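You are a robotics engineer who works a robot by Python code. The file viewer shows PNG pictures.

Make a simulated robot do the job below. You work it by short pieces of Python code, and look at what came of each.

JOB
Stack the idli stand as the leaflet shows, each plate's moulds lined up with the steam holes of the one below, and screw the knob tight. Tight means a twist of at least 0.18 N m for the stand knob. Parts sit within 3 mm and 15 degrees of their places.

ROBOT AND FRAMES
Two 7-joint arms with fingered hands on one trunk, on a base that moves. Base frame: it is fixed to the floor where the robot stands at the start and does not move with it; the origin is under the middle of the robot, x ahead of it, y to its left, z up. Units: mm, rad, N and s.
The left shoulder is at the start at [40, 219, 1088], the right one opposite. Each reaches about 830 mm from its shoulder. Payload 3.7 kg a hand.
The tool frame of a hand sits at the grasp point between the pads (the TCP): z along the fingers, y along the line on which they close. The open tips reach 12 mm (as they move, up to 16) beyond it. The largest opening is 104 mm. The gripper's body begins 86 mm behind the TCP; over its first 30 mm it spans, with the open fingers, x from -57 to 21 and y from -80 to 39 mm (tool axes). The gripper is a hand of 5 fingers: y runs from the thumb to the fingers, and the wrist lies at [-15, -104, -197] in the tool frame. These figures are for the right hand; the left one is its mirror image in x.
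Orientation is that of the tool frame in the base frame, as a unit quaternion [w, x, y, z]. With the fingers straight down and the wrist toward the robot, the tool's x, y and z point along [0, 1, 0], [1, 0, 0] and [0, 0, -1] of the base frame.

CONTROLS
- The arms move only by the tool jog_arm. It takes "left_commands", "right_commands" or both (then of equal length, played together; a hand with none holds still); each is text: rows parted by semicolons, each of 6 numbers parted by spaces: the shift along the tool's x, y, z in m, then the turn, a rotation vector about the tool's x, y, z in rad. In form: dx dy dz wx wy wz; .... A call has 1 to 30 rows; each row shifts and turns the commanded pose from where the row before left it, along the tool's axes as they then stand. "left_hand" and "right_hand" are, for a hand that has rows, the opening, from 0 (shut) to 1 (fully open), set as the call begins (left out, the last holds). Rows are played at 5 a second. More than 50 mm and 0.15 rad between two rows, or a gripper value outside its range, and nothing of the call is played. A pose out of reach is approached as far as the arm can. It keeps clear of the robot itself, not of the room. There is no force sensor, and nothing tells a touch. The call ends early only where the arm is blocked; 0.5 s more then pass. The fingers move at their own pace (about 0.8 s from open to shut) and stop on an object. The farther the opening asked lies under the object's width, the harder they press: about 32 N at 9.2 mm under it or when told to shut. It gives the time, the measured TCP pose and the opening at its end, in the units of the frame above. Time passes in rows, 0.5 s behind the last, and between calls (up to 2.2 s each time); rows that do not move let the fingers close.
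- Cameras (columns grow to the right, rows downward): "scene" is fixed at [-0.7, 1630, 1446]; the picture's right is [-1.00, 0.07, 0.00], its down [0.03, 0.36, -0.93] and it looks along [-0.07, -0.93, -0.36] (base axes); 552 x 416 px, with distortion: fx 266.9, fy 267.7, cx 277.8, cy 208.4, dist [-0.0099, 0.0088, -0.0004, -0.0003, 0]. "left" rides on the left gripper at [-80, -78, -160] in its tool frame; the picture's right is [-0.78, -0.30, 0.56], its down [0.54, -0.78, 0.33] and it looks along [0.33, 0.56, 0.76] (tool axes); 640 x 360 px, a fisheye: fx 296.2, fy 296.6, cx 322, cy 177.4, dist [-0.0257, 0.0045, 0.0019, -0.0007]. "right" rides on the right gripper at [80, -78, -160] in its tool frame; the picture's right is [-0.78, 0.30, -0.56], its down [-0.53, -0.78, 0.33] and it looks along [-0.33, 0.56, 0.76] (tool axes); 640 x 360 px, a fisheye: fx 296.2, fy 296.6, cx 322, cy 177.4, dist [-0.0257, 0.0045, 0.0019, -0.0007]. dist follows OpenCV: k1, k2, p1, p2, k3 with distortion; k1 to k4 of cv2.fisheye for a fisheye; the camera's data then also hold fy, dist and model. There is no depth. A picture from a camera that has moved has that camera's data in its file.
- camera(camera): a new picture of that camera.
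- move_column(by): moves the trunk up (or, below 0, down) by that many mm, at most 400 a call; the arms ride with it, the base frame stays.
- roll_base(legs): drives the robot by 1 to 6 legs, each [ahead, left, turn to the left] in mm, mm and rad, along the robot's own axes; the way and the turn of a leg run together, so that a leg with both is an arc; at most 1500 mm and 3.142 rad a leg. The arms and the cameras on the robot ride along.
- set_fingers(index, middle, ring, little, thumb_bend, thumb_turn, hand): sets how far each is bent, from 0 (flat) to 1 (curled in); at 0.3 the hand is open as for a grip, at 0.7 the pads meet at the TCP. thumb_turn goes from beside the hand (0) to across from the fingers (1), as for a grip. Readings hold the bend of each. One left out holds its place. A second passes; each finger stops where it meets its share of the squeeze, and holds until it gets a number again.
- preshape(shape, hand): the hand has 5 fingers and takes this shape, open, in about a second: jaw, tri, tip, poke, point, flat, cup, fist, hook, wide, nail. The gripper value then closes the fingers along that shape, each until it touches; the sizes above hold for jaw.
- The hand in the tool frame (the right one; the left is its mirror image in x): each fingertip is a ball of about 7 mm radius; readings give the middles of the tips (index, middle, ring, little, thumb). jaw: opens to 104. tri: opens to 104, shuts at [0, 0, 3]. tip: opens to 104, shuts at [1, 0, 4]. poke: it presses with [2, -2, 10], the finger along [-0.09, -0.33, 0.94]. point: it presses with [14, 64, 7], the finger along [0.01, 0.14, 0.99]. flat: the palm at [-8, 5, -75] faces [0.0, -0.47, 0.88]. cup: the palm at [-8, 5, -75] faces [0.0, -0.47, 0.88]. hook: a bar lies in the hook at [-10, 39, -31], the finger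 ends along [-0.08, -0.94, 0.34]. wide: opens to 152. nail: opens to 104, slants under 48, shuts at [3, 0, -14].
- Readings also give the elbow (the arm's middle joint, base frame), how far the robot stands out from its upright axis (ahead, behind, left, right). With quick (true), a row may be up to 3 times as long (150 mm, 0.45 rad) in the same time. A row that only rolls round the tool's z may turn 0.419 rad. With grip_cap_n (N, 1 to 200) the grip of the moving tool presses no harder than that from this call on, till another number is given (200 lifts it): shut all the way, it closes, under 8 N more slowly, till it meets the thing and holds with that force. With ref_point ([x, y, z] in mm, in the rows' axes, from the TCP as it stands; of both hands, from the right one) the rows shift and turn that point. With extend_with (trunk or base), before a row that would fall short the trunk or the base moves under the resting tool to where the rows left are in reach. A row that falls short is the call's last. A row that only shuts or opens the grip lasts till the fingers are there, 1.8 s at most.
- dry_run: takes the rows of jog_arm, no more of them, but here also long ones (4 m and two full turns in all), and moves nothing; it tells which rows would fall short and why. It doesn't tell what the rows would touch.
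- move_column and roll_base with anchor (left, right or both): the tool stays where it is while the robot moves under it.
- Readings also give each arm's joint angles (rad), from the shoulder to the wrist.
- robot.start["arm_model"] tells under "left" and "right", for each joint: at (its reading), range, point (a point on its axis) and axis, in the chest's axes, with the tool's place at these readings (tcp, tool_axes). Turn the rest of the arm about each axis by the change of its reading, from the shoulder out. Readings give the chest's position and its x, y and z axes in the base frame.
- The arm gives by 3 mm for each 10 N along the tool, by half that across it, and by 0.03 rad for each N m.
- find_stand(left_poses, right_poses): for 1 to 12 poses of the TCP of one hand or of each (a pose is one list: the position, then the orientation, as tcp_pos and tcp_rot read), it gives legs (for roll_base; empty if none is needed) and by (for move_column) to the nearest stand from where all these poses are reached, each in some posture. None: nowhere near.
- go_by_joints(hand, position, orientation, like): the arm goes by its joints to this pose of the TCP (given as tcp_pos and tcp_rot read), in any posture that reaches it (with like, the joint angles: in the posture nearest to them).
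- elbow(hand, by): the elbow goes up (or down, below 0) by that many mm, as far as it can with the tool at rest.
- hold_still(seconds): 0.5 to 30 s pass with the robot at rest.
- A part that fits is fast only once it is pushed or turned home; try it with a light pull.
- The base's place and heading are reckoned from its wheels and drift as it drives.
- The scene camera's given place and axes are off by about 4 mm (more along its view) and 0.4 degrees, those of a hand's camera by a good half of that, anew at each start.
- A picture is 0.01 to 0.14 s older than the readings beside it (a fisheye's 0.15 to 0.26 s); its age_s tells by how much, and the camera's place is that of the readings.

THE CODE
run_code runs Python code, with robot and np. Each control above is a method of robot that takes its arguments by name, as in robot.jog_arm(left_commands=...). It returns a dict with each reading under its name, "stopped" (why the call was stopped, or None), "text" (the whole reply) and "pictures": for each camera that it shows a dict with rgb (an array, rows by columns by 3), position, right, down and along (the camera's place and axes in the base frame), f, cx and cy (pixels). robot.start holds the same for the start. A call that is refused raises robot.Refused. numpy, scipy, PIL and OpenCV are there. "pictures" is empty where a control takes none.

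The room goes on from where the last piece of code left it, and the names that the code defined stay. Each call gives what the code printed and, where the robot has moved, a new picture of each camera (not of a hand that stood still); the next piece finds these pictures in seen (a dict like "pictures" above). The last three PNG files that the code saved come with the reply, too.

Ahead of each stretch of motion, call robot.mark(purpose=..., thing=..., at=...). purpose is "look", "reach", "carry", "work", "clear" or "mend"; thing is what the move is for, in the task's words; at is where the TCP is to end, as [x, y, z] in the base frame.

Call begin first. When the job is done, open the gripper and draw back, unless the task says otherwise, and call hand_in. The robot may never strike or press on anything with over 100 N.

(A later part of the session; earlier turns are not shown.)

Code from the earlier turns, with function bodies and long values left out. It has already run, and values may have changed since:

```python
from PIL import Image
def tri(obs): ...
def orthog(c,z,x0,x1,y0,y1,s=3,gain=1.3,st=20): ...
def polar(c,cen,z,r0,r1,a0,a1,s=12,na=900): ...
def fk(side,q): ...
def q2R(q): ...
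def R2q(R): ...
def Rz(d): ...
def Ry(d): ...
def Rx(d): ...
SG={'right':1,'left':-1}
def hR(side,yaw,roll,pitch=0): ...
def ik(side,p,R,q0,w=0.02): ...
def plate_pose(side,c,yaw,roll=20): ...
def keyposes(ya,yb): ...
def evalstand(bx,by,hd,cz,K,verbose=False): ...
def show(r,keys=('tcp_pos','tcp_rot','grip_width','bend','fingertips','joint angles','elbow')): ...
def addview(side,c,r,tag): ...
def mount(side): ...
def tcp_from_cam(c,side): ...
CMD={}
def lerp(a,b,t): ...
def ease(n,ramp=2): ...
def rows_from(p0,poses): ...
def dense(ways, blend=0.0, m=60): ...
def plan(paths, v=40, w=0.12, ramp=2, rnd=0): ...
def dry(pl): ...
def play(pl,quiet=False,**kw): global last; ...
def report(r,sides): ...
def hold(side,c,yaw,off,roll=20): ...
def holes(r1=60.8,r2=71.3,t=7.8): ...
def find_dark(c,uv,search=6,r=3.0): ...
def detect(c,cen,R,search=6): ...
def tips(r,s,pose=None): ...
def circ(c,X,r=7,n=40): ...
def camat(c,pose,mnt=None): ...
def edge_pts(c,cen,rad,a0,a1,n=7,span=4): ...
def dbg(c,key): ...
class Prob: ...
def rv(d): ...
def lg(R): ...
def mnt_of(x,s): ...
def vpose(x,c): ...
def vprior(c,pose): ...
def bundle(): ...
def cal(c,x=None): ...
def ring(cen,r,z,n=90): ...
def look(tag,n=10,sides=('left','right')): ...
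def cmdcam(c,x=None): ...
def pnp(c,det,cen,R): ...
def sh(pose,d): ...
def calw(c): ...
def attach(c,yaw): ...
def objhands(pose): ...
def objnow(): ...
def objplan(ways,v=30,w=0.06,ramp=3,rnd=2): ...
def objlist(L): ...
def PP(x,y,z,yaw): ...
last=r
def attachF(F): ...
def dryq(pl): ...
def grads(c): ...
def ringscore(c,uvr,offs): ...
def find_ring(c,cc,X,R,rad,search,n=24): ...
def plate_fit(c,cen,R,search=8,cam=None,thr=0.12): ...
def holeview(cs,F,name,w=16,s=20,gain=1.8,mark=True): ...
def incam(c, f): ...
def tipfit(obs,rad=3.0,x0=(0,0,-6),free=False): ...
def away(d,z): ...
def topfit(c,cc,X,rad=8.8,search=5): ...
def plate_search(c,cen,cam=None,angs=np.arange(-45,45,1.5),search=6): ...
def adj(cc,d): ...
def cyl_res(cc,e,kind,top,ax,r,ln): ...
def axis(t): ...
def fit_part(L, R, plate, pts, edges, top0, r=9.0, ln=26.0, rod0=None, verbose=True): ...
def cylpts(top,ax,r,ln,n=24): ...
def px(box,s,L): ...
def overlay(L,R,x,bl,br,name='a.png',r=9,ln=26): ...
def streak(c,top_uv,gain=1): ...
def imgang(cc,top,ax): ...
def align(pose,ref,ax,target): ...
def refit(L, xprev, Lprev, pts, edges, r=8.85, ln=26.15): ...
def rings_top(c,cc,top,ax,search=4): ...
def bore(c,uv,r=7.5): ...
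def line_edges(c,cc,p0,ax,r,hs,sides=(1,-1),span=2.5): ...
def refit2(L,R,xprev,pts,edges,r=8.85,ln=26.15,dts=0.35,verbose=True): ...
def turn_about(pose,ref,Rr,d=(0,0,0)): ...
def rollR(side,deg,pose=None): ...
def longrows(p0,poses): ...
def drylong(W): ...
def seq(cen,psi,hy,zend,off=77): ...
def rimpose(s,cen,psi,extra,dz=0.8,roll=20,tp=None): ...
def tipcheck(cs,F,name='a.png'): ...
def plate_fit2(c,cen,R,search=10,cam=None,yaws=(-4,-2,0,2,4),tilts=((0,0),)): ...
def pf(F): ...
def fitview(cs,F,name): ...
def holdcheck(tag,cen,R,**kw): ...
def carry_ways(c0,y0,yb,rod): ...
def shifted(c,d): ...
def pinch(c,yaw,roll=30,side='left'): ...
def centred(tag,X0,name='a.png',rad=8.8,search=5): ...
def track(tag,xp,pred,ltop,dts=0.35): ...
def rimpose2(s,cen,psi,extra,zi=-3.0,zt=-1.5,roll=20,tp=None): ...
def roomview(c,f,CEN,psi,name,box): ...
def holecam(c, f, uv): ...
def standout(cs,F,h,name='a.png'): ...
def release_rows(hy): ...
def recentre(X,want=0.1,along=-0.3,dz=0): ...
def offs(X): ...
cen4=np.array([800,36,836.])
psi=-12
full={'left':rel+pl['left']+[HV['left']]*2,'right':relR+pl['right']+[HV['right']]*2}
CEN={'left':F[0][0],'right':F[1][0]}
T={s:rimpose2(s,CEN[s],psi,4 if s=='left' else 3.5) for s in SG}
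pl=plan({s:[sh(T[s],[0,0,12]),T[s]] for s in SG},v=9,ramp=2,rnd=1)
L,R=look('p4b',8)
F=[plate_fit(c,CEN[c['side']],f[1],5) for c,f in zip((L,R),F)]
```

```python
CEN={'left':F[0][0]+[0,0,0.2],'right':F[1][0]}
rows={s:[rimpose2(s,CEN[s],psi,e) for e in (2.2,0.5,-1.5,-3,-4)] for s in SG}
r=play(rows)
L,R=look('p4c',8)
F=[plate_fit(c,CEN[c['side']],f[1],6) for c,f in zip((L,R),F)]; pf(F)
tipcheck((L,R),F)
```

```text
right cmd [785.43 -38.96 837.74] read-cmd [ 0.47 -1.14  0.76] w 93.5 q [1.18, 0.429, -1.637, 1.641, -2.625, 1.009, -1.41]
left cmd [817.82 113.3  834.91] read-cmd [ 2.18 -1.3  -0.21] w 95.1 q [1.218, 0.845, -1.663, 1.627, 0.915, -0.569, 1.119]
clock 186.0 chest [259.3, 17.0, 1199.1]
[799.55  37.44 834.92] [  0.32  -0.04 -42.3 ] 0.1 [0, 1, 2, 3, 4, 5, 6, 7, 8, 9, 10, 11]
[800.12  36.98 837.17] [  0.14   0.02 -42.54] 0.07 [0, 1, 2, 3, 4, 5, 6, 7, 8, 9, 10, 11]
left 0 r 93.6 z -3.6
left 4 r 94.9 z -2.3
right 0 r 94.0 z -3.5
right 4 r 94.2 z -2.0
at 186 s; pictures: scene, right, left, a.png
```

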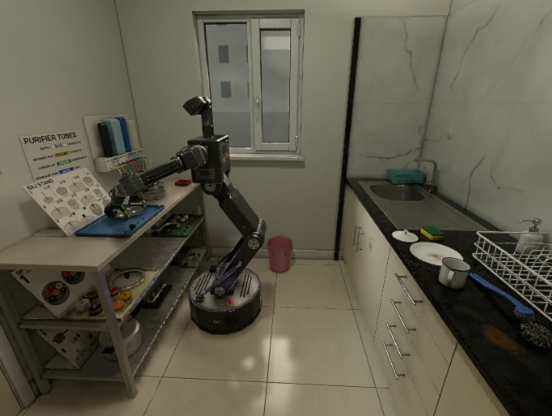

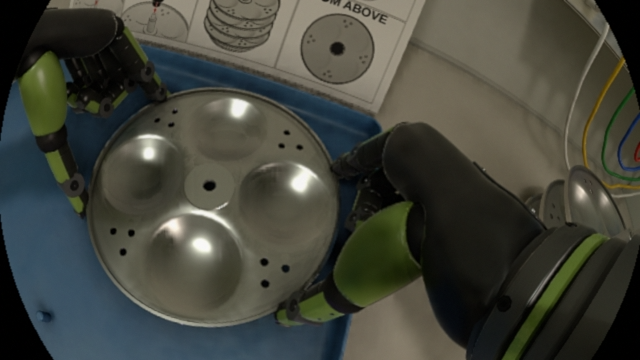

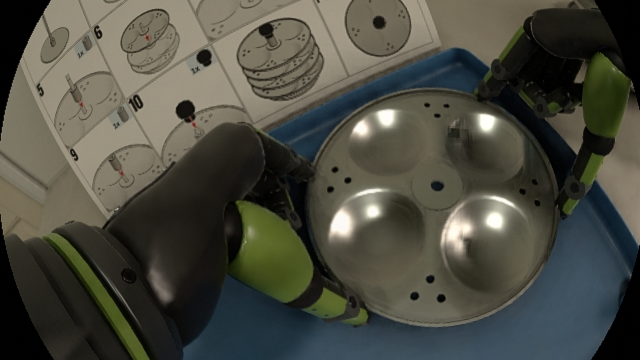

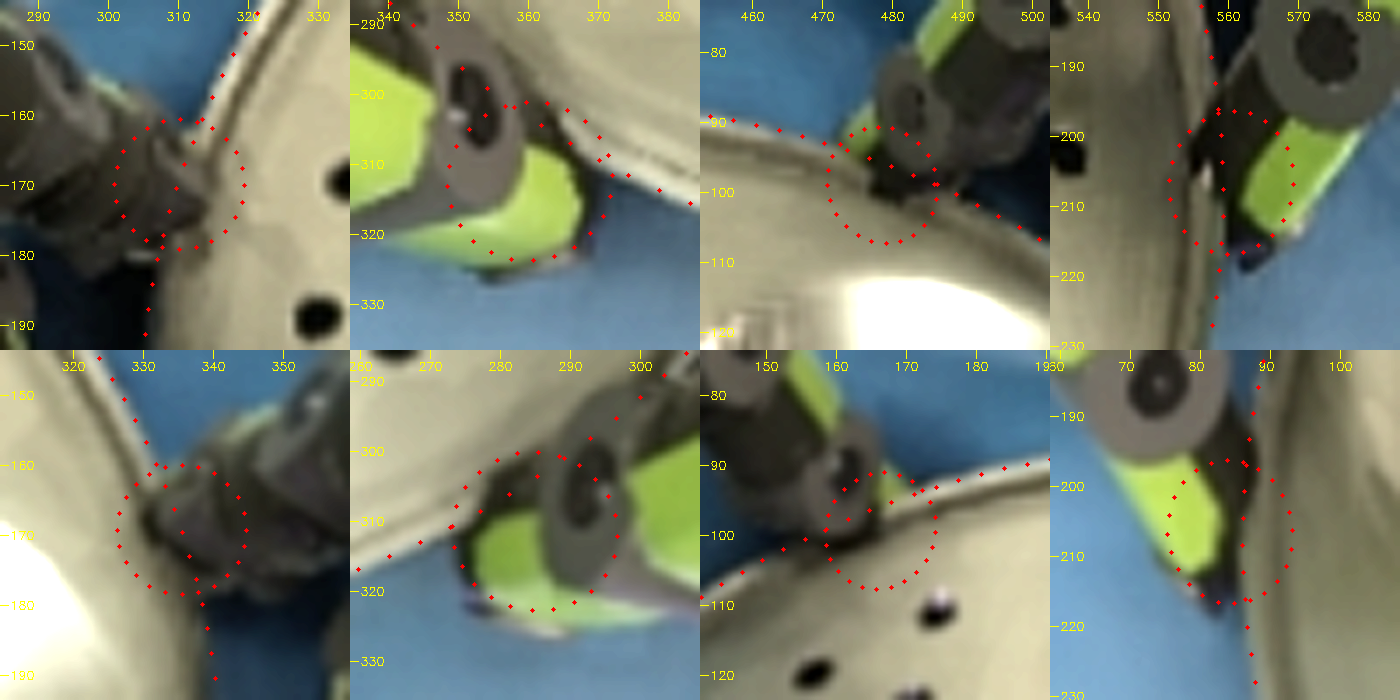

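```python
robot.mark(purpose='carry',thing='plate',at=[792,-225,937])
CEN={'left':F[0][0],'right':F[1][0]}
rows={s:[CMD[s]]*3+[sh(CMD[s],[0,0,z]) for z in (2,7,14,20,22,22)] for s in SG}
r=play(rows,left_hand=0.91,right_hand=0.91,grip_cap_n=12)
L,R,F=holdcheck('p4d',{s:CEN[s]+[0,0,22] for s in SG},F[0][1])
```

```text
right cmd [785.43 -38.96 859.74] read-cmd [ 1.07 -2.24 -0.74] w 90.1 q [1.215, 0.442, -1.621, 1.679, -2.585, 1.04, -1.424]
left cmd [817.82 113.3  856.91] read-cmd [ 1.28 -1.1   0.09] w 94.2 q [1.271, 0.866, -1.67, 1.667, 0.951, -0.602, 1.115]
clock 188.3 chest [259.2, 18.2, 1199.4]
[800.07  37.07 854.69] [  0.52   1.53 -41.65] 0.11 [0, 1, 2, 3, 4, 5, 6, 7, 8, 9, 10, 11]
[800.78  36.95 857.76] [  0.33   1.55 -41.99] 0.11 [0, 1, 2, 3, 4, 5, 6, 7, 8, 9, 10, 11]
left 0 r 93.9 z -1.2; left 4 r 94.6 z -2.9; right 0 r 93.3 z 1.1; right 4 r 94.2 z -1.1;
at 188 s; pictures: scene, right, left
```

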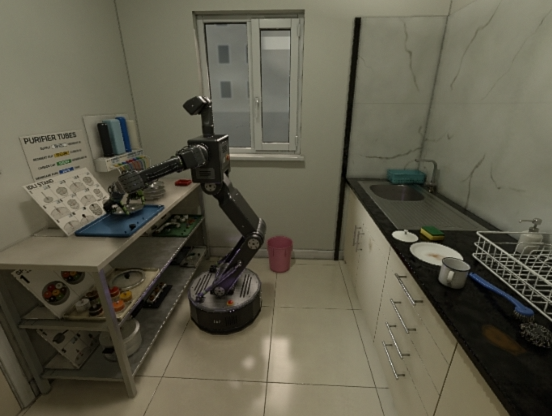

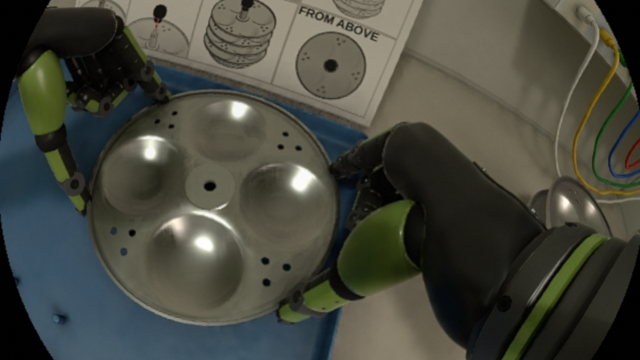

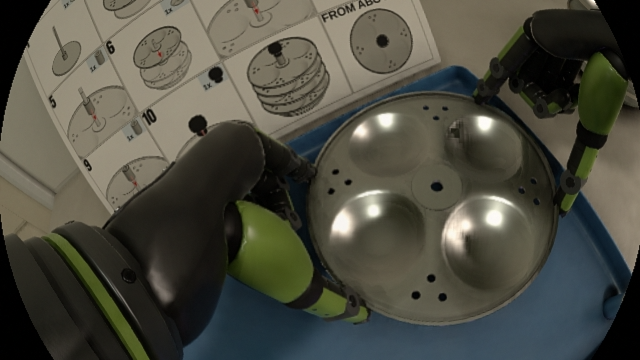

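```python
L,R,F2=holdcheck('p4e',{c['side']:f[0] for c,f in zip((L,R),F)},F[0][1])
tipcheck((L,R),F2)
print(last['left_fingertips'],last['right_fingertips'])
print([k for k in last.keys()])
print(last['text'])
```

```text
[800.03  37.01 854.73] [  0.66   1.54 -41.55] 0.12 [0, 1, 2, 3, 4, 5, 6, 7, 8, 9, 10, 11]
[800.75  36.86 857.88] [  0.37   1.69 -41.93] 0.12 [0, 1, 2, 3, 4, 5, 6, 7, 8, 9, 10, 11]
left 0 r 94.0 z -1.5; left 4 r 94.7 z -3.1; right 0 r 93.2 z 1.2; right 4 r 94.1 z -1.2; 
left 0 r 94.0 z -1.6
left 4 r 94.7 z -0.6
right 0 r 93.2 z -1.1
right 4 r 94.1 z -0.6
[[0.9, 51.0, 3.6], [7.1, -4.5, -47.0], [24.8, -7.3, -55.6], [36.2, -7.2, -61.4], [0.0, -56.3, 3.0]] [[0.7, 53.9, 3.4], [-9.0, -4.1, -47.5], [-24.4, -7.8, -56.1], [-35.8, -7.7, -60.9], [-0.3, -55.2, 2.5]]
['stopped', 'text', 'clock', 'left_tcp_pos', 'left_tcp_rot', 'left_grip_width', 'left_shape', 'left_bend', 'left_fingertips', 'left_joint angles', 'left_elbow', 'right_tcp_pos', 'right_tcp_rot', 'right_grip_width', 'right_shape', 'right_bend', 'right_fingertips', 'right_joint angles', 'right_elbow', "left joints allow a turn about the tool's z of", "right joints allow a turn about the tool's z of", 'trunk travel left (down, up)', 'robot x, y, heading', 'stands out', 'chest position', 'chest axes', 'pictures']
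clock: 188.3
left_tcp_pos: [819.1, 112.2, 857.0]
left_tcp_rot: [0.111, 0.766, 0.618, -0.137]
left_grip_width: 94.2
left_shape: tip
left_bend: [0.34, 0.93, 0.95, 0.96, 0.34, 0.98]
left_fingertips: [[0.9, 51.0, 3.6], [7.1, -4.5, -47.0], [24.8, -7.3, -55.6], [36.2, -7.2, -61.4], [0.0, -56.3, 3.0]]
left_joint angles: [1.271, 0.866, -1.67, 1.667, 0.951, -0.602, 1.115]
left_elbow: [556.9, 432.8, 1133.3]
right_tcp_pos: [786.5, -41.2, 859.0]
right_tcp_rot: [-0.109, 0.765, 0.621, 0.132]
right_grip_width: 90.1
right_shape: tip
right_bend: [0.34, 0.93, 0.95, 0.96, 0.35, 0.99]
right_fingertips: [[0.7, 53.9, 3.4], [-9.0, -4.1, -47.5], [-24.4, -7.8, -56.1], [-35.8, -7.7, -60.9], [-0.3, -55.2, 2.5]]
right_joint angles: [1.215, 0.442, -1.621, 1.679, -2.585, 1.04, -1.424]
right_elbow: [529.7, -355.0, 1094.0]
left joints allow a turn about the tool's z of: [0.175, -2.618]
right joints allow a turn about the tool's z of: [2.269, -2.269]
trunk travel left (down, up): [-439.0, 33.0]
robot x, y, heading: [253.7, 15.7, -0.123]
stands out: [608.0, 316.0, 518.0, 398.0]
chest position: [259.2, 18.2, 1199.4]
chest axes: [[0.993, -0.1181, -0.003], [0.1181, 0.993, -0.0008], [0.0031, 0.0005, 1.0]]
at 188 s; pictures: a.png
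```

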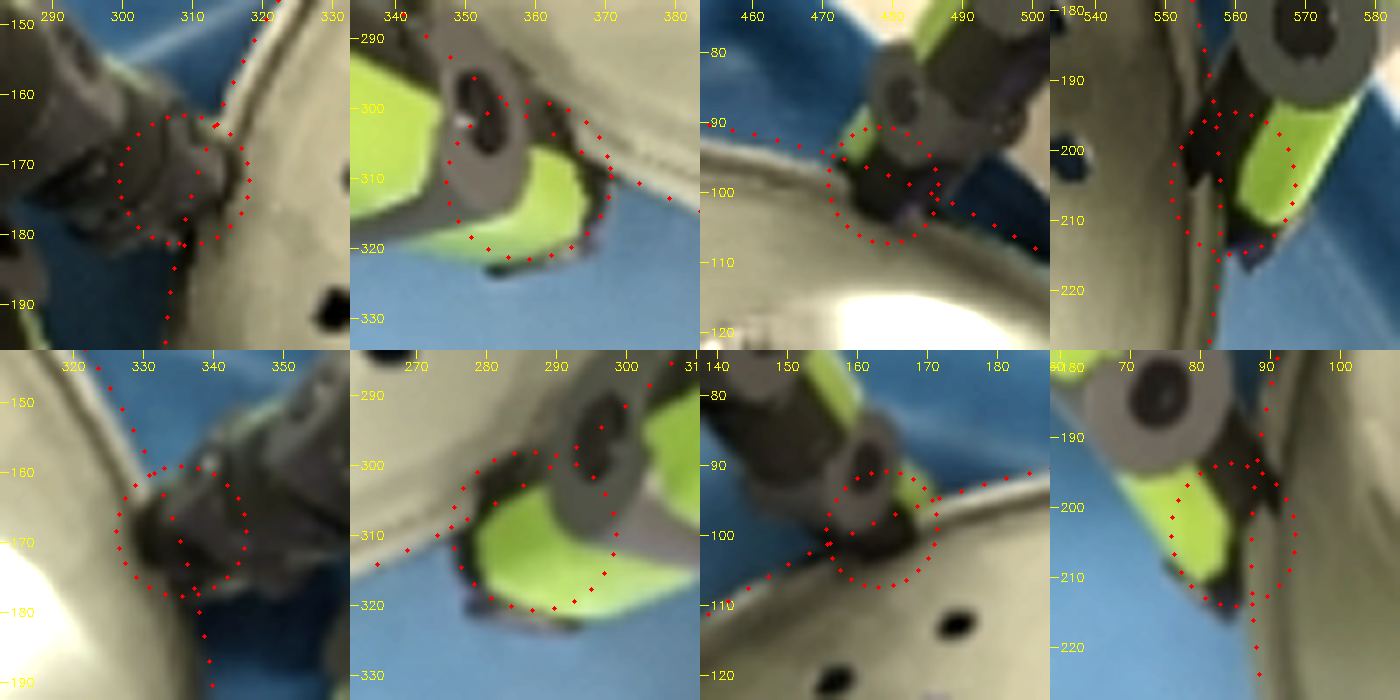

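```python
last=robot.hold_still(seconds=2.0)
L,R,F3=holdcheck('p4f',{c['side']:f[0] for c,f in zip((L,R),F2)},F2[0][1])
print(last['left_grip_width'],last['right_grip_width'])
```

```text
[798.99  38.99 852.3 ] [ -3.57   6.46 -40.92] 0.18 [0, 1, 2, 3, 4, 5, 6, 7, 8]
[797.68  39.38 853.23] [ -4.08   7.02 -41.07] 0.11 [0, 1, 2, 3, 4, 5, 6, 7, 8, 9, 10, 11]
left 0 r 93.7 z 11.0; left 4 r 92.9 z -0.0; right 0 r 91.7 z 5.5; right 4 r 93.7 z -7.0; 
96.9 91.1
at 190 s; pictures: scene
```

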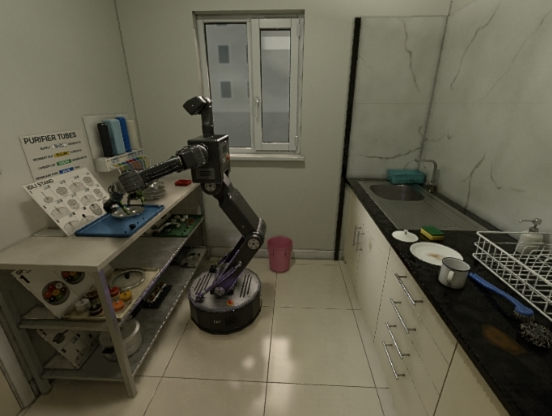

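```python
L,R,F4=holdcheck('p4g',{c['side']:f[0] for c,f in zip((L,R),F3)},F3[1][1])
Image.fromarray(np.vstack([L['rgb'],R['rgb']])).resize((1280,1440)).save('a.png')
```

```text
[799.5   39.04 845.68] [ -4.12   9.75 -39.98] 0.07 [0, 1, 2, 3, 4, 5, 6, 7, 8, 9, 10, 11]
[797.68  39.38 853.23] [ -4.08   7.02 -41.07] 0.11 [0, 1, 2, 3, 4, 5, 6, 7, 8, 9, 10, 11]
left 0 r 91.9 z 20.8; left 4 r 93.5 z 3.4; right 0 r 91.7 z 5.5; right 4 r 93.7 z -7.0;
at 190 s; pictures: a.png
```

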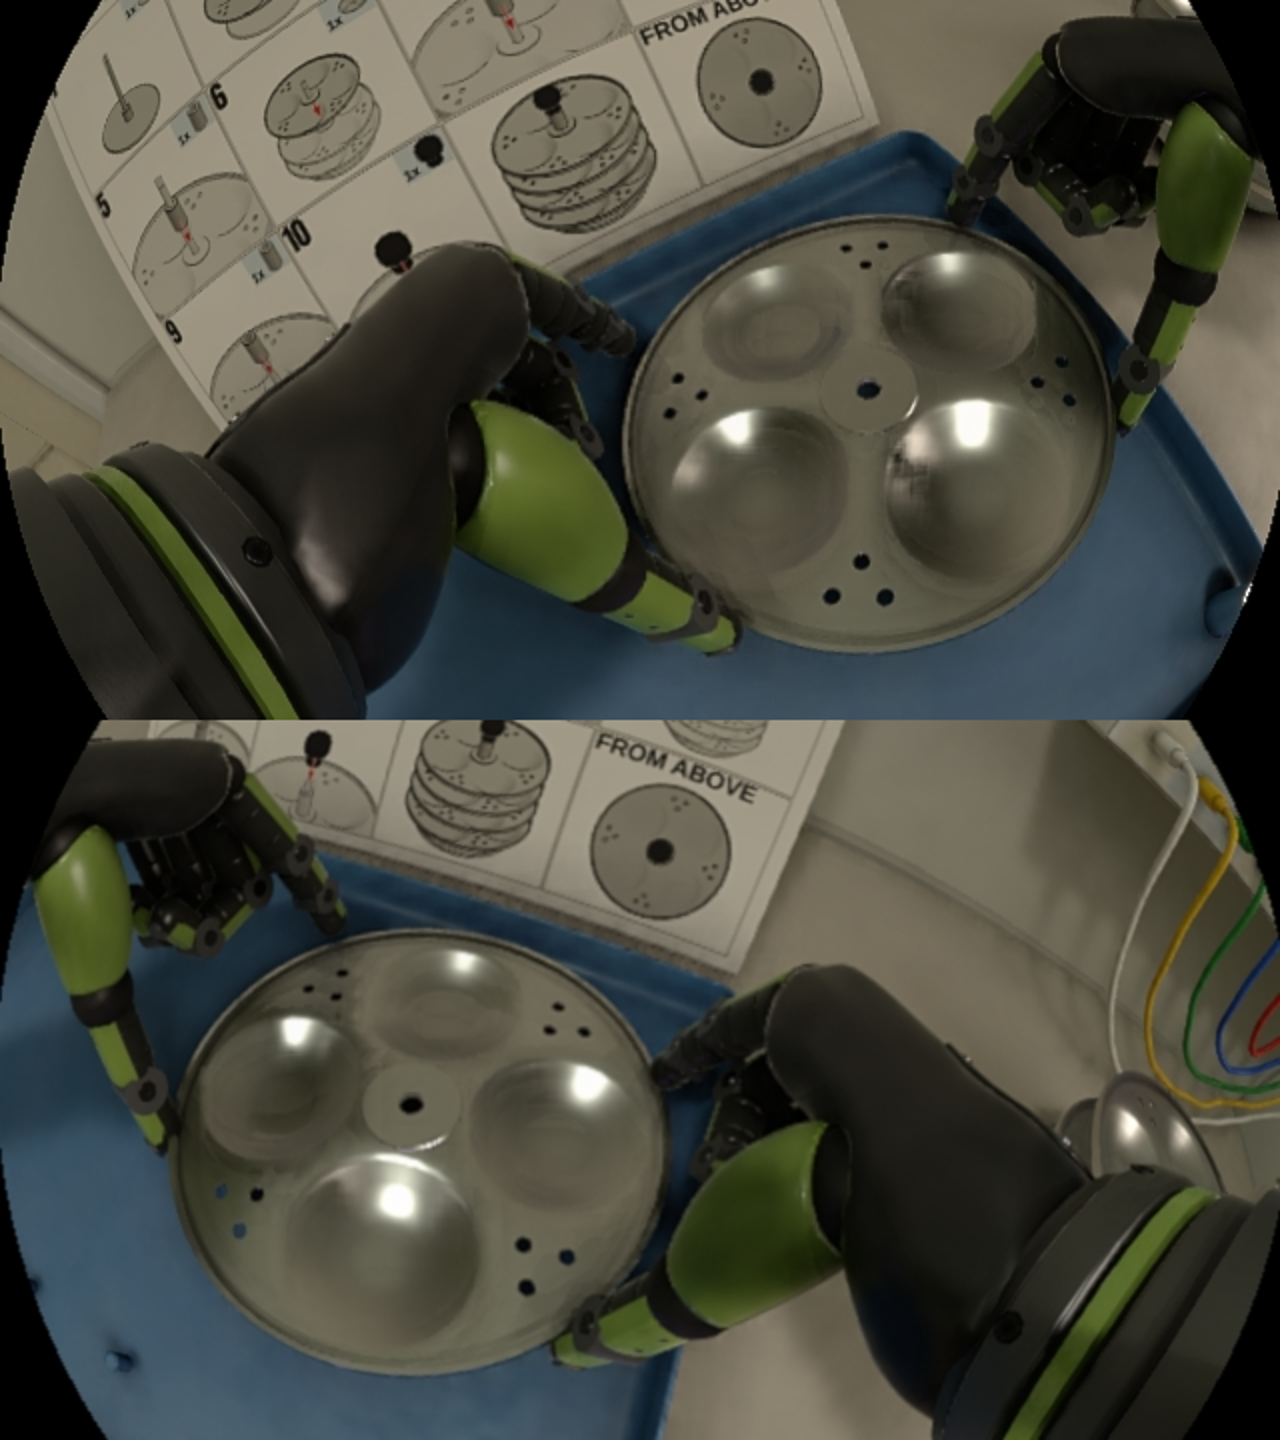

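```python
robot.mark(purpose='mend',thing='plate',at=[820,121,849])
ey=Rz(psi)@np.array([0,1.,0])
rows={s:[sh(CMD[s],-SG[s]*ey*d+[0,0,z]) for d,z in ((1,-3),(4,-7),(8,-8),(8,-8),(8,-8))] for s in SG}
r=play(rows,left_hand=0.95,right_hand=0.95,grip_cap_n=200)
L,R=look('p4h',8)
F=[plate_search(c,cen4,search=14,angs=np.arange(-52,-30,1.5)) for c in (L,R)]; pf(F)
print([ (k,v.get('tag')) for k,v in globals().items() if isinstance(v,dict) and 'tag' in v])
```

```text
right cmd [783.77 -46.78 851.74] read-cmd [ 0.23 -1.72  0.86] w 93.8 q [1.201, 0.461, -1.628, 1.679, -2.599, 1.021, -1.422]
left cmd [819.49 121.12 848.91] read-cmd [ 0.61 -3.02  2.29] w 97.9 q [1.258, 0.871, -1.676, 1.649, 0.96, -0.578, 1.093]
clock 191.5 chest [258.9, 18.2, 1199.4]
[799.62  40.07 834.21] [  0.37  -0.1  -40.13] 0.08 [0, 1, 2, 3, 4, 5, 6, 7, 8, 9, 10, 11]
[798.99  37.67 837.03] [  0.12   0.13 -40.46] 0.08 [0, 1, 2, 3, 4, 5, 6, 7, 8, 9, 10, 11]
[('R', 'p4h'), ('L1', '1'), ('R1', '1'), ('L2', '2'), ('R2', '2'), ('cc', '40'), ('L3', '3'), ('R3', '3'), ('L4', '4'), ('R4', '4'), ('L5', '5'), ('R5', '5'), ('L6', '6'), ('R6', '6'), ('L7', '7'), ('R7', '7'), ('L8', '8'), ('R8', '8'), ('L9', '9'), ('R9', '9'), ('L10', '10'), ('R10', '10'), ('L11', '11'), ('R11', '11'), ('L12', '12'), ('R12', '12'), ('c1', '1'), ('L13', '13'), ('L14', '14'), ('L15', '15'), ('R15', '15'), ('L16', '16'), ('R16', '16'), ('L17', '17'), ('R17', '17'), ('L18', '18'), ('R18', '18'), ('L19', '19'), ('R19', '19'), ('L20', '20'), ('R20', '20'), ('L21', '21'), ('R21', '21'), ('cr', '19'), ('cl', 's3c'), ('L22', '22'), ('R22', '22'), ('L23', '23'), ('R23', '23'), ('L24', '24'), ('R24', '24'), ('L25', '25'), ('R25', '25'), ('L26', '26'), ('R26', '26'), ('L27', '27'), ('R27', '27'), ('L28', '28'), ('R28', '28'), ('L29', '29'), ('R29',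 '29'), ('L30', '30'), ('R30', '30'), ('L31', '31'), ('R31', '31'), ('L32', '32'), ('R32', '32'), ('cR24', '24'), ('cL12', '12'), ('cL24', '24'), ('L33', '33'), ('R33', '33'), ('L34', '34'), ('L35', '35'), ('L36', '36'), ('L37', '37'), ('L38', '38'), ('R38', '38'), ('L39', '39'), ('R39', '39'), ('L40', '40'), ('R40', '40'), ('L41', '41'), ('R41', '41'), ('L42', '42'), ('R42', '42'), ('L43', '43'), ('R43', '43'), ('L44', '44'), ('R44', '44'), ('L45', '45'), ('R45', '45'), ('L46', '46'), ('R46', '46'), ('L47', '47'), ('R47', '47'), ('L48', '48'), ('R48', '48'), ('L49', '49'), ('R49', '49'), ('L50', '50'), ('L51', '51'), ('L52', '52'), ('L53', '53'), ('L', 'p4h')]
at 192 s; pictures: scene, right, left
```

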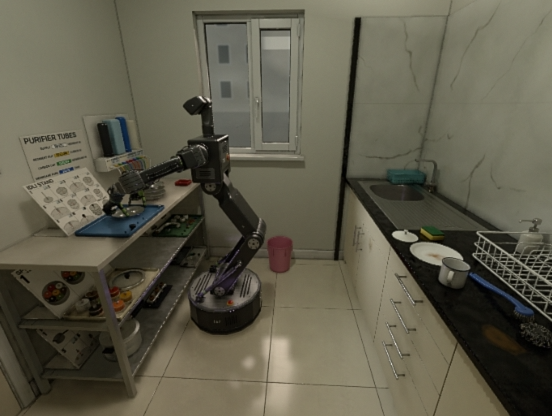

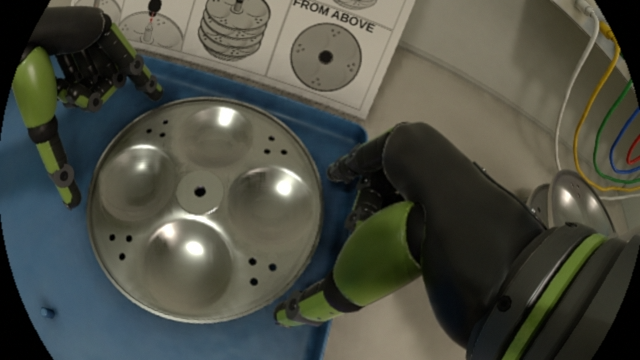

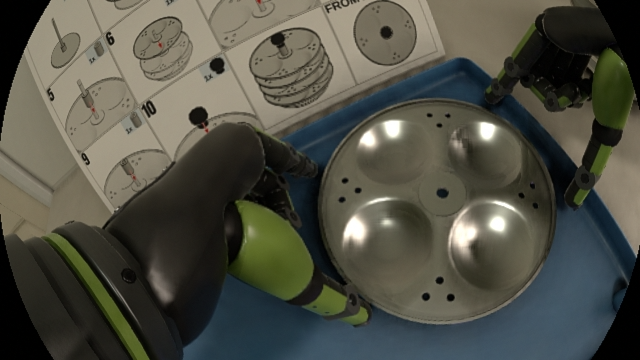

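```python
for i in list(range(1,50)):
    if f'L{i}' in globals() and f'R{i}' in globals():
        a_,b_=globals()[f'L{i}'],globals()[f'R{i}']
        d=np.linalg.norm(a_['cmd'][0]-b_['cmd'][0])
        print(i,a_['cmd'][0].round(1),b_['cmd'][0].round(1),'d %.1f'%d,a_['tips'][[0,4]].ravel(),b_['tips'][[0,4]].ravel(), f'F{i}' in globals())
```

```text
Traceback (most recent call last):
  File "code116", line 5, in <module>
    d=np.linalg.norm(a_['cmd'][0]-b_['cmd'][0])
                     ~~^^^^^^^
KeyError: 'cmd'
at 192 s; pictures: none, as the robot has not moved
```

```python
for i in list(range(1,50)):
    if f'L{i}' in globals() and f'R{i}' in globals():
        a_,b_=globals()[f'L{i}'],globals()[f'R{i}']
        if 'cmd' not in a_ or 'tips' not in a_: print(i,'-',a_['tcp'],b_['tcp']); continue
        d=np.linalg.norm(a_['cmd'][0]-b_['cmd'][0])
        print(i,a_['cmd'][0].round(1),b_['cmd'][0].round(1),'d %.1f'%d,a_['tips'][[0,4]].ravel(),b_['tips'][[0,4]].ravel(), f'F{i}' in globals())
```

```text
1 - [ 835.9  110.7 1213.3] [ 742.1 -328.8 1163.9]
2 - [807.2 116.1 906.5] [791.3 -48.6 905.9]
3 [809.3 116.8 855. ] [792.1 -46.4 855. ] d 164.1 [  0.2  58.1   2.    0.7 -59.8   2. ] [  0.5  58.3   2.3  -0.5 -60.5   2.4] True
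4 [808.6 110.2 851.8] [793.  -38.2 852.9] d 149.2 [  0.7  60.3   2.3   0.7 -59.8   2. ] [  0.5  58.3   2.3  -0.8 -60.6   0.9] True
5 [808.5 109.2 886.8] [793.1 -37.2 887.9] d 147.2 [ -0.6  54.6   2.9  -0.5 -59.9   0.7] [ -0.6  58.7   2.5  -0.5 -60.1   1.5] False
6 [808.5 109.2 886.8] [793.1 -37.2 887.9] d 147.2 [ -0.6  54.6   2.9  -0.5 -59.9   0.7] [ -0.6  58.7   2.5  -0.5 -60.1   1.5] False
7 [808.5 109.2 886.8] [793.1 -37.2 887.9] d 147.2 [ -0.5  51.    4.4  -1.  -58.5   0.8] [ -0.1  52.3   4.4  -0.2 -61.7  -0.8] False
8 [ 792.  -248.1  989. ] [ 768.1 -393.3  989.7] d 147.2 [  0.3  52.6   4.4  -0.3 -58.6   1.5] [  1.3  52.1   4.1  -1.1 -59.    0.9] False
9 [ 790.4 -245.9  987. ] [ 766.5 -391.2  987.7] d 147.2 [  0.3  52.6   4.4  -0.3 -58.6   1.5] [  0.3  51.9   4.2  -1.1 -59.    0.9] False
10 [ 790.  -245.9  975. ] [ 766.1 -391.1  975.7] d 147.2 [  0.3  52.6   4.4   0.7 -58.5   1.2] [  0.3  51.9   4.2  -1.1 -59.    0.9] False
11 [ 790.  -245.9  847.5] [ 766.1 -391.1  848.2] d 147.2 [  0.3  52.6   4.4  -0.7 -58.5   1.2] [  0.3  51.9   4.2  -1.1 -59.    0.9] False
12 [685.7 194.8 880.2] [ 795. -445.  925.] d 650.6 [  0.6  23.8   3.4   0.  -25.1   2.9] [  1.3  53.9   4.4   0.2 -58.4   1.3] False
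15 [ 775.  -291.9 1011.1] [ 795. -445.  925.] d 176.8 [ -1.   10.1   3.9  -2.3 -13.7   1.7] [  1.3  53.9   4.4   0.2 -58.4   1.3] False
16 [ 775.9 -321.4 1001.6] [ 795. -445.  925.] d 146.7 [ -1.   10.1   3.9  -1.5 -14.2   2.4] [  1.3  53.9   4.4   0.2 -58.4   1.3] False
17 [ 777.2 -323.2 1000.1] [ 795. -445.  925.] d 144.2 [ -1.   10.1   3.9  -1.5 -14.2   2.4] [  1.3  53.9   4.4   0.2 -58.4   1.3] False
18 [ 776.8 -324.6  998.6] [ 795. -445.  925.] d 142.3 [ -1.   10.1   3.9  -1.5 -14.2   2.4] [  1.3  53.9   4.4   0.2 -58.4   1.3] False
19 [ 776.2 -323.   998.9] [ 795. -445.  925.] d 143.9 [ -1.   10.1   3.9  -1.5 -14.2   2.4] [  1.3  53.9   4.4   0.2 -58.4   1.3] False
20 [ 776.2 -323.7  984.9] [ 795. -445.  925.] d 136.6 [ -0.8   5.5   3.7   0.  -10.2   2.7] [  1.3  53.9   4.4   0.2 -58.4   1.3] False
21 [ 776.2 -323.7  984.9] [ 795. -445.  925.] d 136.6 [ -0.8   5.5   3.7   0.  -10.2   2.7] [  1.3  53.9   4.4   0.2 -58.4   1.3] False
22 [ 776.4 -322.5  877.5] [ 795. -445.  925.] d 132.7 [-4.5  0.   2.9  1.2 -8.   3.8] [  1.3  53.9   4.4   0.2 -58.4   1.3] False
23 [ 779.4 -244.5  919.5] [ 795. -445.  925.] d 201.2 [ -0.9  57.6   1.7  -0.3 -59.7   2.1] [  1.3  53.9   4.4   0.2 -58.4   1.3] False
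24 [827.1 315.9 877.9] [836.  144.7 877.9] d 171.5 [  0.2  56.5   3.5  -0.4 -56.7   2.7] [  1.1  51.8   4.1   0.2 -57.5   2.5] False
25 [827.3 315.2 852.6] [838.7 143.4 854.8] d 172.1 [  0.2  56.5   3.5  -0.4 -56.7   2.7] [  1.1  51.8   4.1   0.2 -57.5   2.5] False
26 [825.9 307.3 887.7] [838.7 152.6 889.8] d 155.2 [  0.6  56.9   2.9  -0.3 -56.4   2.4] [ -0.2  55.    2.7  -0.3 -57.1   2.2] False
27 [826.  305.8 887.7] [838.6 154.1 889.8] d 152.2 [  1.2  56.3   2.6   0.1 -57.5   2.4] [  1.7  56.2   2.5   0.8 -56.6   2. ] False
28 [831.9 307.3 849.9] [842.4 139.4 851.3] d 168.2 [  1.2  56.3   2.6   0.1 -57.5   2.4] [  1.7  56.2   2.5   0.8 -56.6   2. ] False
29 [831.7 299.3 864.9] [842.2 145.9 866.6] d 153.8 [  0.3  50.8   4.    2.  -52.6   2.9] [ -0.2  55.7   3.   -2.7 -52.7   2.7] False
30 [ 818.7 -242.9  985.5] [ 732.  -369.9  986.6] d 153.8 [  1.   52.    4.7   2.  -52.6   2.9] [  0.3  56.1   3.   -1.7 -54.6   3.4] False
31 [ 822.2 -242.2  977.7] [ 734.7 -368.6  981.8] d 153.8 [  1.   52.    4.7   2.  -52.6   2.9] [  0.3  56.1   3.   -1.7 -54.6   3.4] False
32 [ 822.  -242.4  876.6] [ 734.7 -369.   877.8] d 153.8 [  0.7  51.2   3.8   2.  -52.6   2.9] [  0.3  56.1   3.   -1.7 -54.6   3.4] False
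33 [657.3 100.1 867.8] [ 775. -432.  930.] d 548.5 [ -0.3  18.4   3.9  -0.6 -20.6   2.9] [ -0.8  58.    2.6   0.4 -59.6   2.5] False
38 [ 777.1 -281.4 1008.6] [ 775. -432.  930.] d 169.9 [ -0.8  12.2   3.6  -0.4 -14.4   3.4] [ -0.8  58.    2.6   0.4 -59.6   2.5] False
39 [ 777.2 -305.  1004.9] [ 775. -432.  930.] d 147.5 [ -0.8  12.2   3.6  -0.4 -14.4   3.4] [ -0.8  58.    2.6   0.4 -59.6   2.5] False
40 [ 777.7 -305.2  989.4] [ 775. -432.  930.] d 140.1 [ -0.8  12.2   3.6  -0.4 -14.4   3.4] [ -0.8  58.    2.6   0.4 -59.6   2.5] False
41 [ 777.6 -305.7  902.8] [ 775. -432.  930.] d 129.2 [ -0.8  12.2   3.6  -0.5 -16.4   3.7] [ -0.8  58.    2.6   0.4 -59.6   2.5] False
42 [831.6 316.1 864.8] [831.6 144.5 864.8] d 171.5 [ -0.1  55.7   2.6  -0.4 -57.2   1.2] [  0.7  56.8   3.1  -0.3 -58.2   1.9] False
43 [831.6 315.  835.7] [829.8 145.9 836.9] d 169.1 [ -0.1  55.7   2.6  -0.4 -57.2   1.2] [  0.7  56.8   3.1  -0.3 -58.2   1.9] False
44 [830.8 308.6 857.3] [831.5 155.4 858.4] d 153.2 [  0.9  51.    3.9   3.2 -51.9   3.4] [ -1.1  50.1   5.1  -1.9 -53.2   3.5] False
45 [ 813.2 -238.4  984. ] [ 743.3 -374.7  985.9] d 153.2 [  1.1  53.1   4.    0.9 -52.7   3.6] [  0.8  53.5   3.8  -1.8 -54.3   1.6] False
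46 [ 812.2 -235.7  980.9] [ 744.  -372.8  985.2] d 153.2 [  1.1  53.1   4.    0.9 -52.7   3.6] [ -1.   52.8   3.8  -3.2 -53.9   2.7] False
47 [ 812.1 -236.3  968.9] [ 743.9 -373.4  973.2] d 153.2 [  1.1  53.1   4.    0.9 -52.7   3.6] [ -1.   52.8   3.8  -2.3 -53.7   2.4] False
48 [ 812.1 -236.3  903. ] [ 743.9 -373.4  907.3] d 153.2 [  1.1  53.1   4.    1.3 -53.2   2.4] [ -1.   52.8   3.8  -2.3 -53.7   2.4] False
49 [641.9  -0.8 865.7] [ 775. -432.  935.] d 456.5 [ -0.4  17.5   3.5   0.6 -21.    2. ] [ -0.5  57.    2.3  -0.4 -58.4   1.6] False
at 192 s; pictures: none, as the robot has not moved
```

```python
def oldhold(i):
    a_,b_=globals()[f'L{i}'],globals()[f'R{i}']
    mid=(a_['cmd'][0]+b_['cmd'][0])/2+[0,0,-1]; out=[]
    for c in (a_,b_):
        try:
            f=plate_search(c,mid,search=10,angs=np.arange(-45,45,3))
        except Exception as e: out.append('fail'); continue
        s='%s n%d e%.2f tilt %s'%(c['side'][0],len(f[3]),f[2],np.degrees(f[1][:2,2]).round(1))
        for k in (0,4):
            q=f[1].T@(c['cmd'][0]+c['cmd'][1]@c['tips'][k]-f[0]); s+=' | r %.1f z %.1f'%(np.hypot(q[0],q[1]),q[2])
        out.append(s)
    print(i,'   '.join(out))
for i in (4,5,7,8,10,11,25,26,27,28,29,30,31,32,43,44,45,46,47,48): oldhold(i)
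```

```text
4 l n12 e0.07 tilt [-0.1 -0.3] | r 97.2 z -0.0 | r 96.3 z 0.4   r n11 e0.12 tilt [ 0.2 -0.2] | r 94.3 z 0.4 | r 97.3 z 0.9
5 l n12 e0.14 tilt [-0.  -0.9] | r 94.1 z -0.3 | r 94.0 z 1.6   r n11 e0.16 tilt [ 0.6 -0.6] | r 95.1 z 1.5 | r 94.6 z 1.1
7 l n12 e0.17 tilt [1.6 0.1] | r 95.0 z 1.4 | r 93.9 z 2.0   r n11 e0.17 tilt [2.  0.1] | r 92.7 z 0.7 | r 93.8 z 1.6
8 l n9 e0.09 tilt [ 0.1 -0.1] | r 95.6 z 2.3 | r 94.6 z 1.4   r n8 e0.19 tilt [-2.  -0.8] | r 92.3 z 1.2 | r 95.2 z 3.5
10 l n11 e0.13 tilt [-0.   0.2] | r 95.1 z 2.4 | r 94.8 z 1.7   r n10 e0.20 tilt [-2.  -0.7] | r 92.8 z 0.9 | r 95.2 z 3.6
11 l n12 e0.12 tilt [0.3 0.5] | r 95.5 z -0.4 | r 93.9 z -1.0   r n12 e0.11 tilt [-0.5  0.2] | r 93.0 z 0.3 | r 95.9 z 0.3
25 l n12 e0.06 tilt [-0.1 -0.4] | r 101.3 z -0.4 | r 99.0 z 0.8   r n12 e0.10 tilt [ 0.3 -0. ] | r 100.3 z 0.6 | r 101.9 z 1.3
26 l n11 e0.12 tilt [-1.2 -1.4] | r 94.9 z -1.0 | r 96.1 z 2.3   r n11 e0.14 tilt [-0.7 -0.6] | r 96.1 z 2.7 | r 94.6 z 4.7
27 l n5 e0.16 tilt [4.  0.1] | r 92.9 z 7.2 | r 92.2 z -0.3   r n6 e0.24 tilt [0.1 4.8] | r 92.5 z -1.0 | r 85.3 z -1.7
28 l n11 e0.09 tilt [-0.1 -0.5] | r 101.4 z -2.8 | r 99.9 z -2.0   r n12 e0.12 tilt [ 0.4 -0.1] | r 98.1 z -1.0 | r 99.0 z -1.6
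29 l n12 e0.10 tilt [1.7 0.3] | r 93.2 z -1.9 | r 94.0 z -4.5   r n12 e0.09 tilt [1.9 0.4] | r 95.6 z -1.5 | r 93.0 z -5.7
30 l n8 e0.15 tilt [ 0.9 -2.8] | r 93.5 z -3.0 | r 93.2 z -9.2   r n10 e0.20 tilt [ 0.9 -1.6] | r 95.1 z 1.2 | r 92.5 z -6.5
31 l n10 e0.15 tilt [0.3 0.8] | r 93.5 z -0.3 | r 93.6 z -5.1   r n9 e0.21 tilt [0.5 1.3] | r 95.6 z -0.2 | r 92.8 z -7.5
32 l n12 e0.17 tilt [ 0.  -0.7] | r 93.3 z 0.4 | r 93.6 z -6.0   r n10 e0.15 tilt [ 0.3 -0.6] | r 95.5 z 2.1 | r 92.5 z -6.5
43 l n12 e0.09 tilt [ 0.4 -0.3] | r 99.3 z -2.5 | r 98.6 z -1.8   r n12 e0.08 tilt [ 0.2 -0.1] | r 100.0 z -2.0 | r 103.0 z -1.2
44 l n12 e0.14 tilt [ 1.3 -0.2] | r 93.8 z -2.9 | r 93.5 z -5.5   r n12 e0.12 tilt [ 1.2 -0.4] | r 93.4 z -4.0 | r 93.7 z -4.5
45 l n11 e0.15 tilt [ 1.  -1.3] | r 95.0 z -1.2 | r 92.0 z -5.8   r n10 e0.18 tilt [ 1.  -1.7] | r 92.9 z -0.0 | r 94.2 z -3.9
46 l n11 e0.17 tilt [0.  0.1] | r 94.3 z -1.4 | r 92.2 z -6.0   r n9 e0.19 tilt [1.1 1.7] | r 94.0 z -4.5 | r 94.3 z -9.5
47 l n9 e0.13 tilt [0.7 0.6] | r 94.5 z -1.0 | r 92.1 z -6.3   r n9 e0.23 tilt [1.8 2. ] | r 93.6 z -4.6 | r 93.2 z -9.8
48 l n11 e0.19 tilt [ 2.3 -0.4] | r 94.3 z -2.0 | r 92.8 z -10.0   r n9 e0.09 tilt [1.6 0.3] | r 93.8 z -1.9 | r 93.3 z -8.2
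at 192 s; pictures: none, as the robot has not moved
```

```python
def give(i):
    a_,b_=globals()[f'L{i}'],globals()[f'R{i}']
    mid=(a_['cmd'][0]+b_['cmd'][0])/2+[0,0,-1]
    if i in (2,24,42): mid=mid-[0,0,27]
    f=[plate_search(c,mid,search=10,angs=np.arange(-45,45,3)) for c in (a_,b_)]
    e=a_['cmd'][0]-b_['cmd'][0]; e[2]=0; D=np.linalg.norm(e); e/=D
    rd=[(c['tcp']-c['cmd'][0])@e for c in (a_,b_)]
    print(i,'D %.1f'%D,'l-r %.2f'%((f[0][0]-f[1][0])@e),'seen dist %.1f'%(D-(f[0][0]-f[1][0])@e),'read give',np.round(rd,1),'z',f[0][0][2].round(1),f[1][0][2].round(1), 'tcp-plate z',(a_['cmd'][0]-f[0][0])[2].round(1),(b_['cmd'][0]-f[1][0])[2].round(1))
for i in (3,4,5,7,8,24,25,26,28,29,30,42,43,44,45): give(i)
```

```text
3 D 164.1 l-r -0.69 seen dist 164.8 read give [ 2.9 -0.1] z 848.5 850.1 tcp-plate z 6.6 4.9
4 D 149.2 l-r -2.22 seen dist 151.4 read give [ 0.4 -2.3] z 849.0 851.0 tcp-plate z 2.8 1.9
5 D 147.2 l-r -2.61 seen dist 149.8 read give [ 2.4 -1.4] z 883.5 885.3 tcp-plate z 3.3 2.6
7 D 147.2 l-r -5.52 seen dist 152.7 read give [ 3.7 -3. ] z 883.3 884.8 tcp-plate z 3.5 3.2
8 D 147.2 l-r -7.50 seen dist 154.7 read give [ 0.9 -6.7] z 984.1 986.5 tcp-plate z 4.9 3.3
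24 D 171.5 l-r 2.45 seen dist 169.1 read give [-0.8 -0.9] z 848.9 851.0 tcp-plate z 29.0 26.9
25 D 172.1 l-r 1.55 seen dist 170.5 read give [0.6 0. ] z 849.0 851.0 tcp-plate z 3.7 3.8
26 D 155.2 l-r -0.15 seen dist 155.4 read give [-1.3 -3. ] z 882.7 884.5 tcp-plate z 5.0 5.3
28 D 168.2 l-r 2.18 seen dist 166.0 read give [-0.4  1.5] z 848.9 851.1 tcp-plate z 0.9 0.2
29 D 153.7 l-r -1.09 seen dist 154.8 read give [-0.4 -2.2] z 864.7 866.7 tcp-plate z 0.1 -0.1
30 D 153.8 l-r 0.15 seen dist 153.6 read give [-2.6 -4.9] z 985.2 987.1 tcp-plate z 0.4 -0.5
42 D 171.5 l-r 2.14 seen dist 169.4 read give [-0.7 -1.3] z 836.2 836.9 tcp-plate z 28.5 27.9
43 D 169.1 l-r 2.27 seen dist 166.8 read give [-1.6 -0.9] z 835.8 836.3 tcp-plate z -0.0 0.6
44 D 153.2 l-r -2.31 seen dist 155.5 read give [ 0.9 -3.2] z 857.1 858.7 tcp-plate z 0.1 -0.3
45 D 153.2 l-r -1.13 seen dist 154.3 read give [-2.4 -5.2] z 982.8 986.7 tcp-plate z 1.3 -0.7
at 192 s; pictures: none, as the robot has not moved
```

```python
CEN={'left':F[0][0]+[0,0,0.5],'right':F[1][0]}
TPN=np.array([[0.3,55.9,3.0],[0,-56.9,2.4]])
def rp(s,e,dz=0): return sh(rimpose2(s,CEN[s],psi,e,tp=TPN),[0,0,dz])
rows={s:[rp(s,e,dz) for e,dz in ((5,11),(5,6),(5,2),(4.5,0),(3,0),(0.5,0),(-2,0),(-3.8,0),(-4.8,0))] for s in SG}
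for s in SG: print(s,CMD[s][0],rows[s][0][0],rows[s][-1][0],lg(rows[s][-1][1]),lg(CMD[s][1]))
print(np.linalg.norm((rows['left'][-1][0]-rows['right'][-1][0])[:2]))
```

```text
right [783.77 -46.78 851.74] [781.83 -45.6  848.29] [783.87 -36.01 837.29] [-128.76 -104.11  -22.24] [-128.92 -104.39  -22.7 ]
left [819.49 121.12 848.91] [817.78 123.01 846.01] [815.74 113.42 835.01] [129.08 104.68 -23.19] [128.95 104.43 -22.78]
152.797406249926
at 192 s; pictures: none, as the robot has not moved
```

```python
r=play(rows,quiet=True)
r=play({s:[CMD[s]]*4 for s in SG},left_hand=0.90,right_hand=0.90,grip_cap_n=12)
L,R,F=holdcheck('p4i',CEN,F[0][1])
e=CMD['left'][0]-CMD['right'][0]; e[2]=0; e/=np.linalg.norm(e); print('l-r',(F[0][0]-F[1][0])@e)
tipcheck((L,R),F)
```

```text
right cmd [783.87 -36.01 837.29] read-cmd [-0.67 -3.79  1.01] w 93.2 q [1.175, 0.429, -1.637, 1.642, -2.628, 1.009, -1.41]
left cmd [815.74 113.42 835.01] read-cmd [ 0.76 -0.02  1.39] w 94.4 q [1.215, 0.85, -1.662, 1.637, 0.897, -0.574, 1.136]
clock 195.4 chest [258.8, 18.0, 1199.4]
[797.61  35.9  835.02] [  0.16   0.38 -40.68] 0.08 [0, 1, 2, 3, 4, 5, 6, 7, 8, 9, 10, 11]
[798.71  38.38 837.21] [  0.2    0.48 -40.54] 0.09 [0, 1, 2, 3, 4, 5, 6, 7, 8, 9, 10, 11]
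left 0 r 93.2 z -5.5; left 4 r 94.9 z -4.4; right 0 r 92.8 z -2.5; right 4 r 92.4 z -1.7; 
l-r -2.649699082285905
left 0 r 93.2 z -5.5
left 4 r 94.9 z -3.8
right 0 r 92.8 z -3.3
right 4 r 92.4 z -1.6
at 195 s; pictures: scene, right, left, a.png
```

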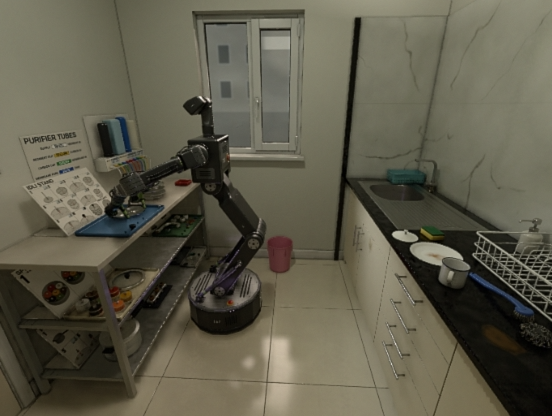

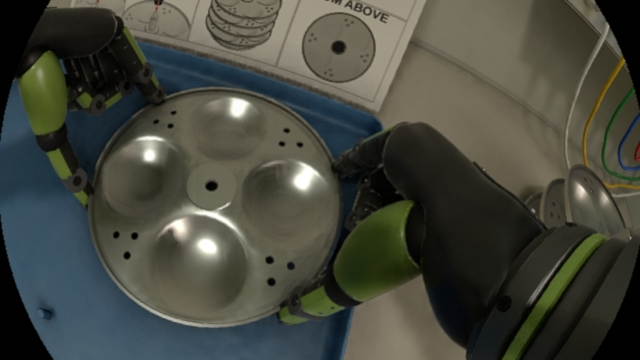

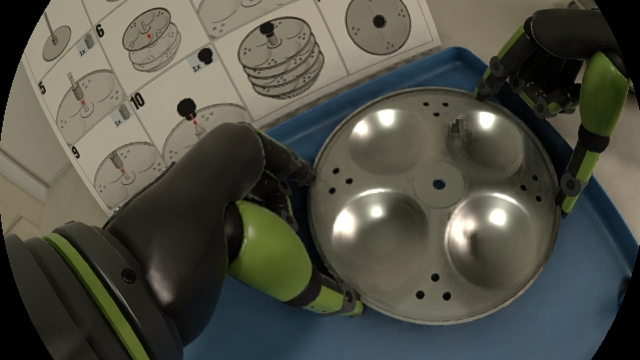

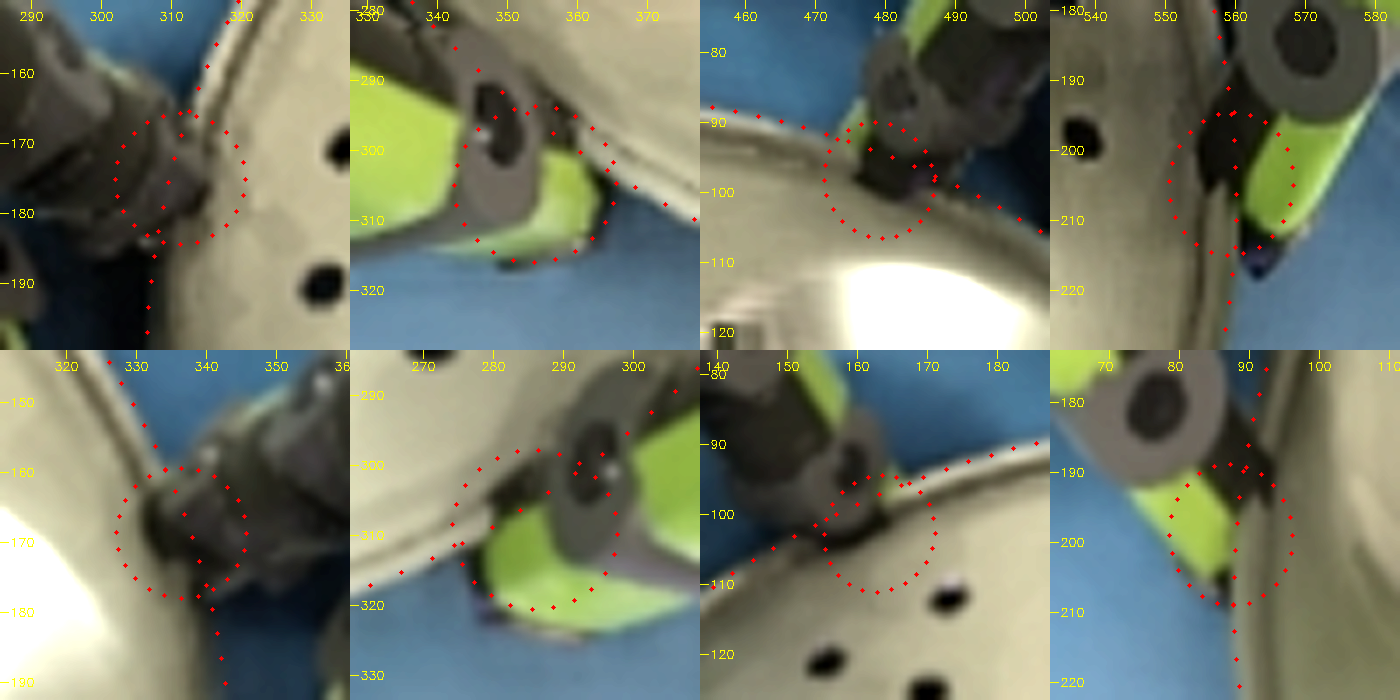

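```python
robot.mark(purpose='carry',thing='plate',at=[792,-228,937])
CEN={'left':F[0][0],'right':F[1][0]}
rows={s:[sh(CMD[s],[0,0,z]) for z in (2,7,14,20,22,22,22,22)] for s in SG}
r=play(rows)
L,R,F=holdcheck('p4j',{s:CEN[s]+[0,0,22] for s in SG},F[0][1])
print('l-r',(F[0][0]-F[1][0])@e)
```

```text
right cmd [783.87 -36.01 859.29] read-cmd [-0.37 -3.19 -0.29] w 92.6 q [1.208, 0.438, -1.623, 1.676, -2.585, 1.042, -1.422]
left cmd [815.74 113.42 857.01] read-cmd [0.46 0.88 0.59] w 92.9 q [1.262, 0.866, -1.672, 1.67, 0.932, -0.606, 1.131]
clock 197.5 chest [259.1, 17.4, 1202.9]
[797.99  38.47 857.27] [  0.27   0.78 -42.42] 0.11 [0, 1, 2, 3, 4, 5, 6, 7, 8, 9, 10, 11]
[799.09  41.45 858.94] [  0.58   0.75 -42.26] 0.1 [0, 1, 2, 3, 4, 5, 6, 7, 8, 9, 10, 11]
left 0 r 93.6 z -5.0; left 4 r 93.9 z -5.4; right 0 r 92.7 z -3.3; right 4 r 93.5 z -1.7; 
l-r -3.1426253330229725
at 198 s; pictures: scene, right, left
```

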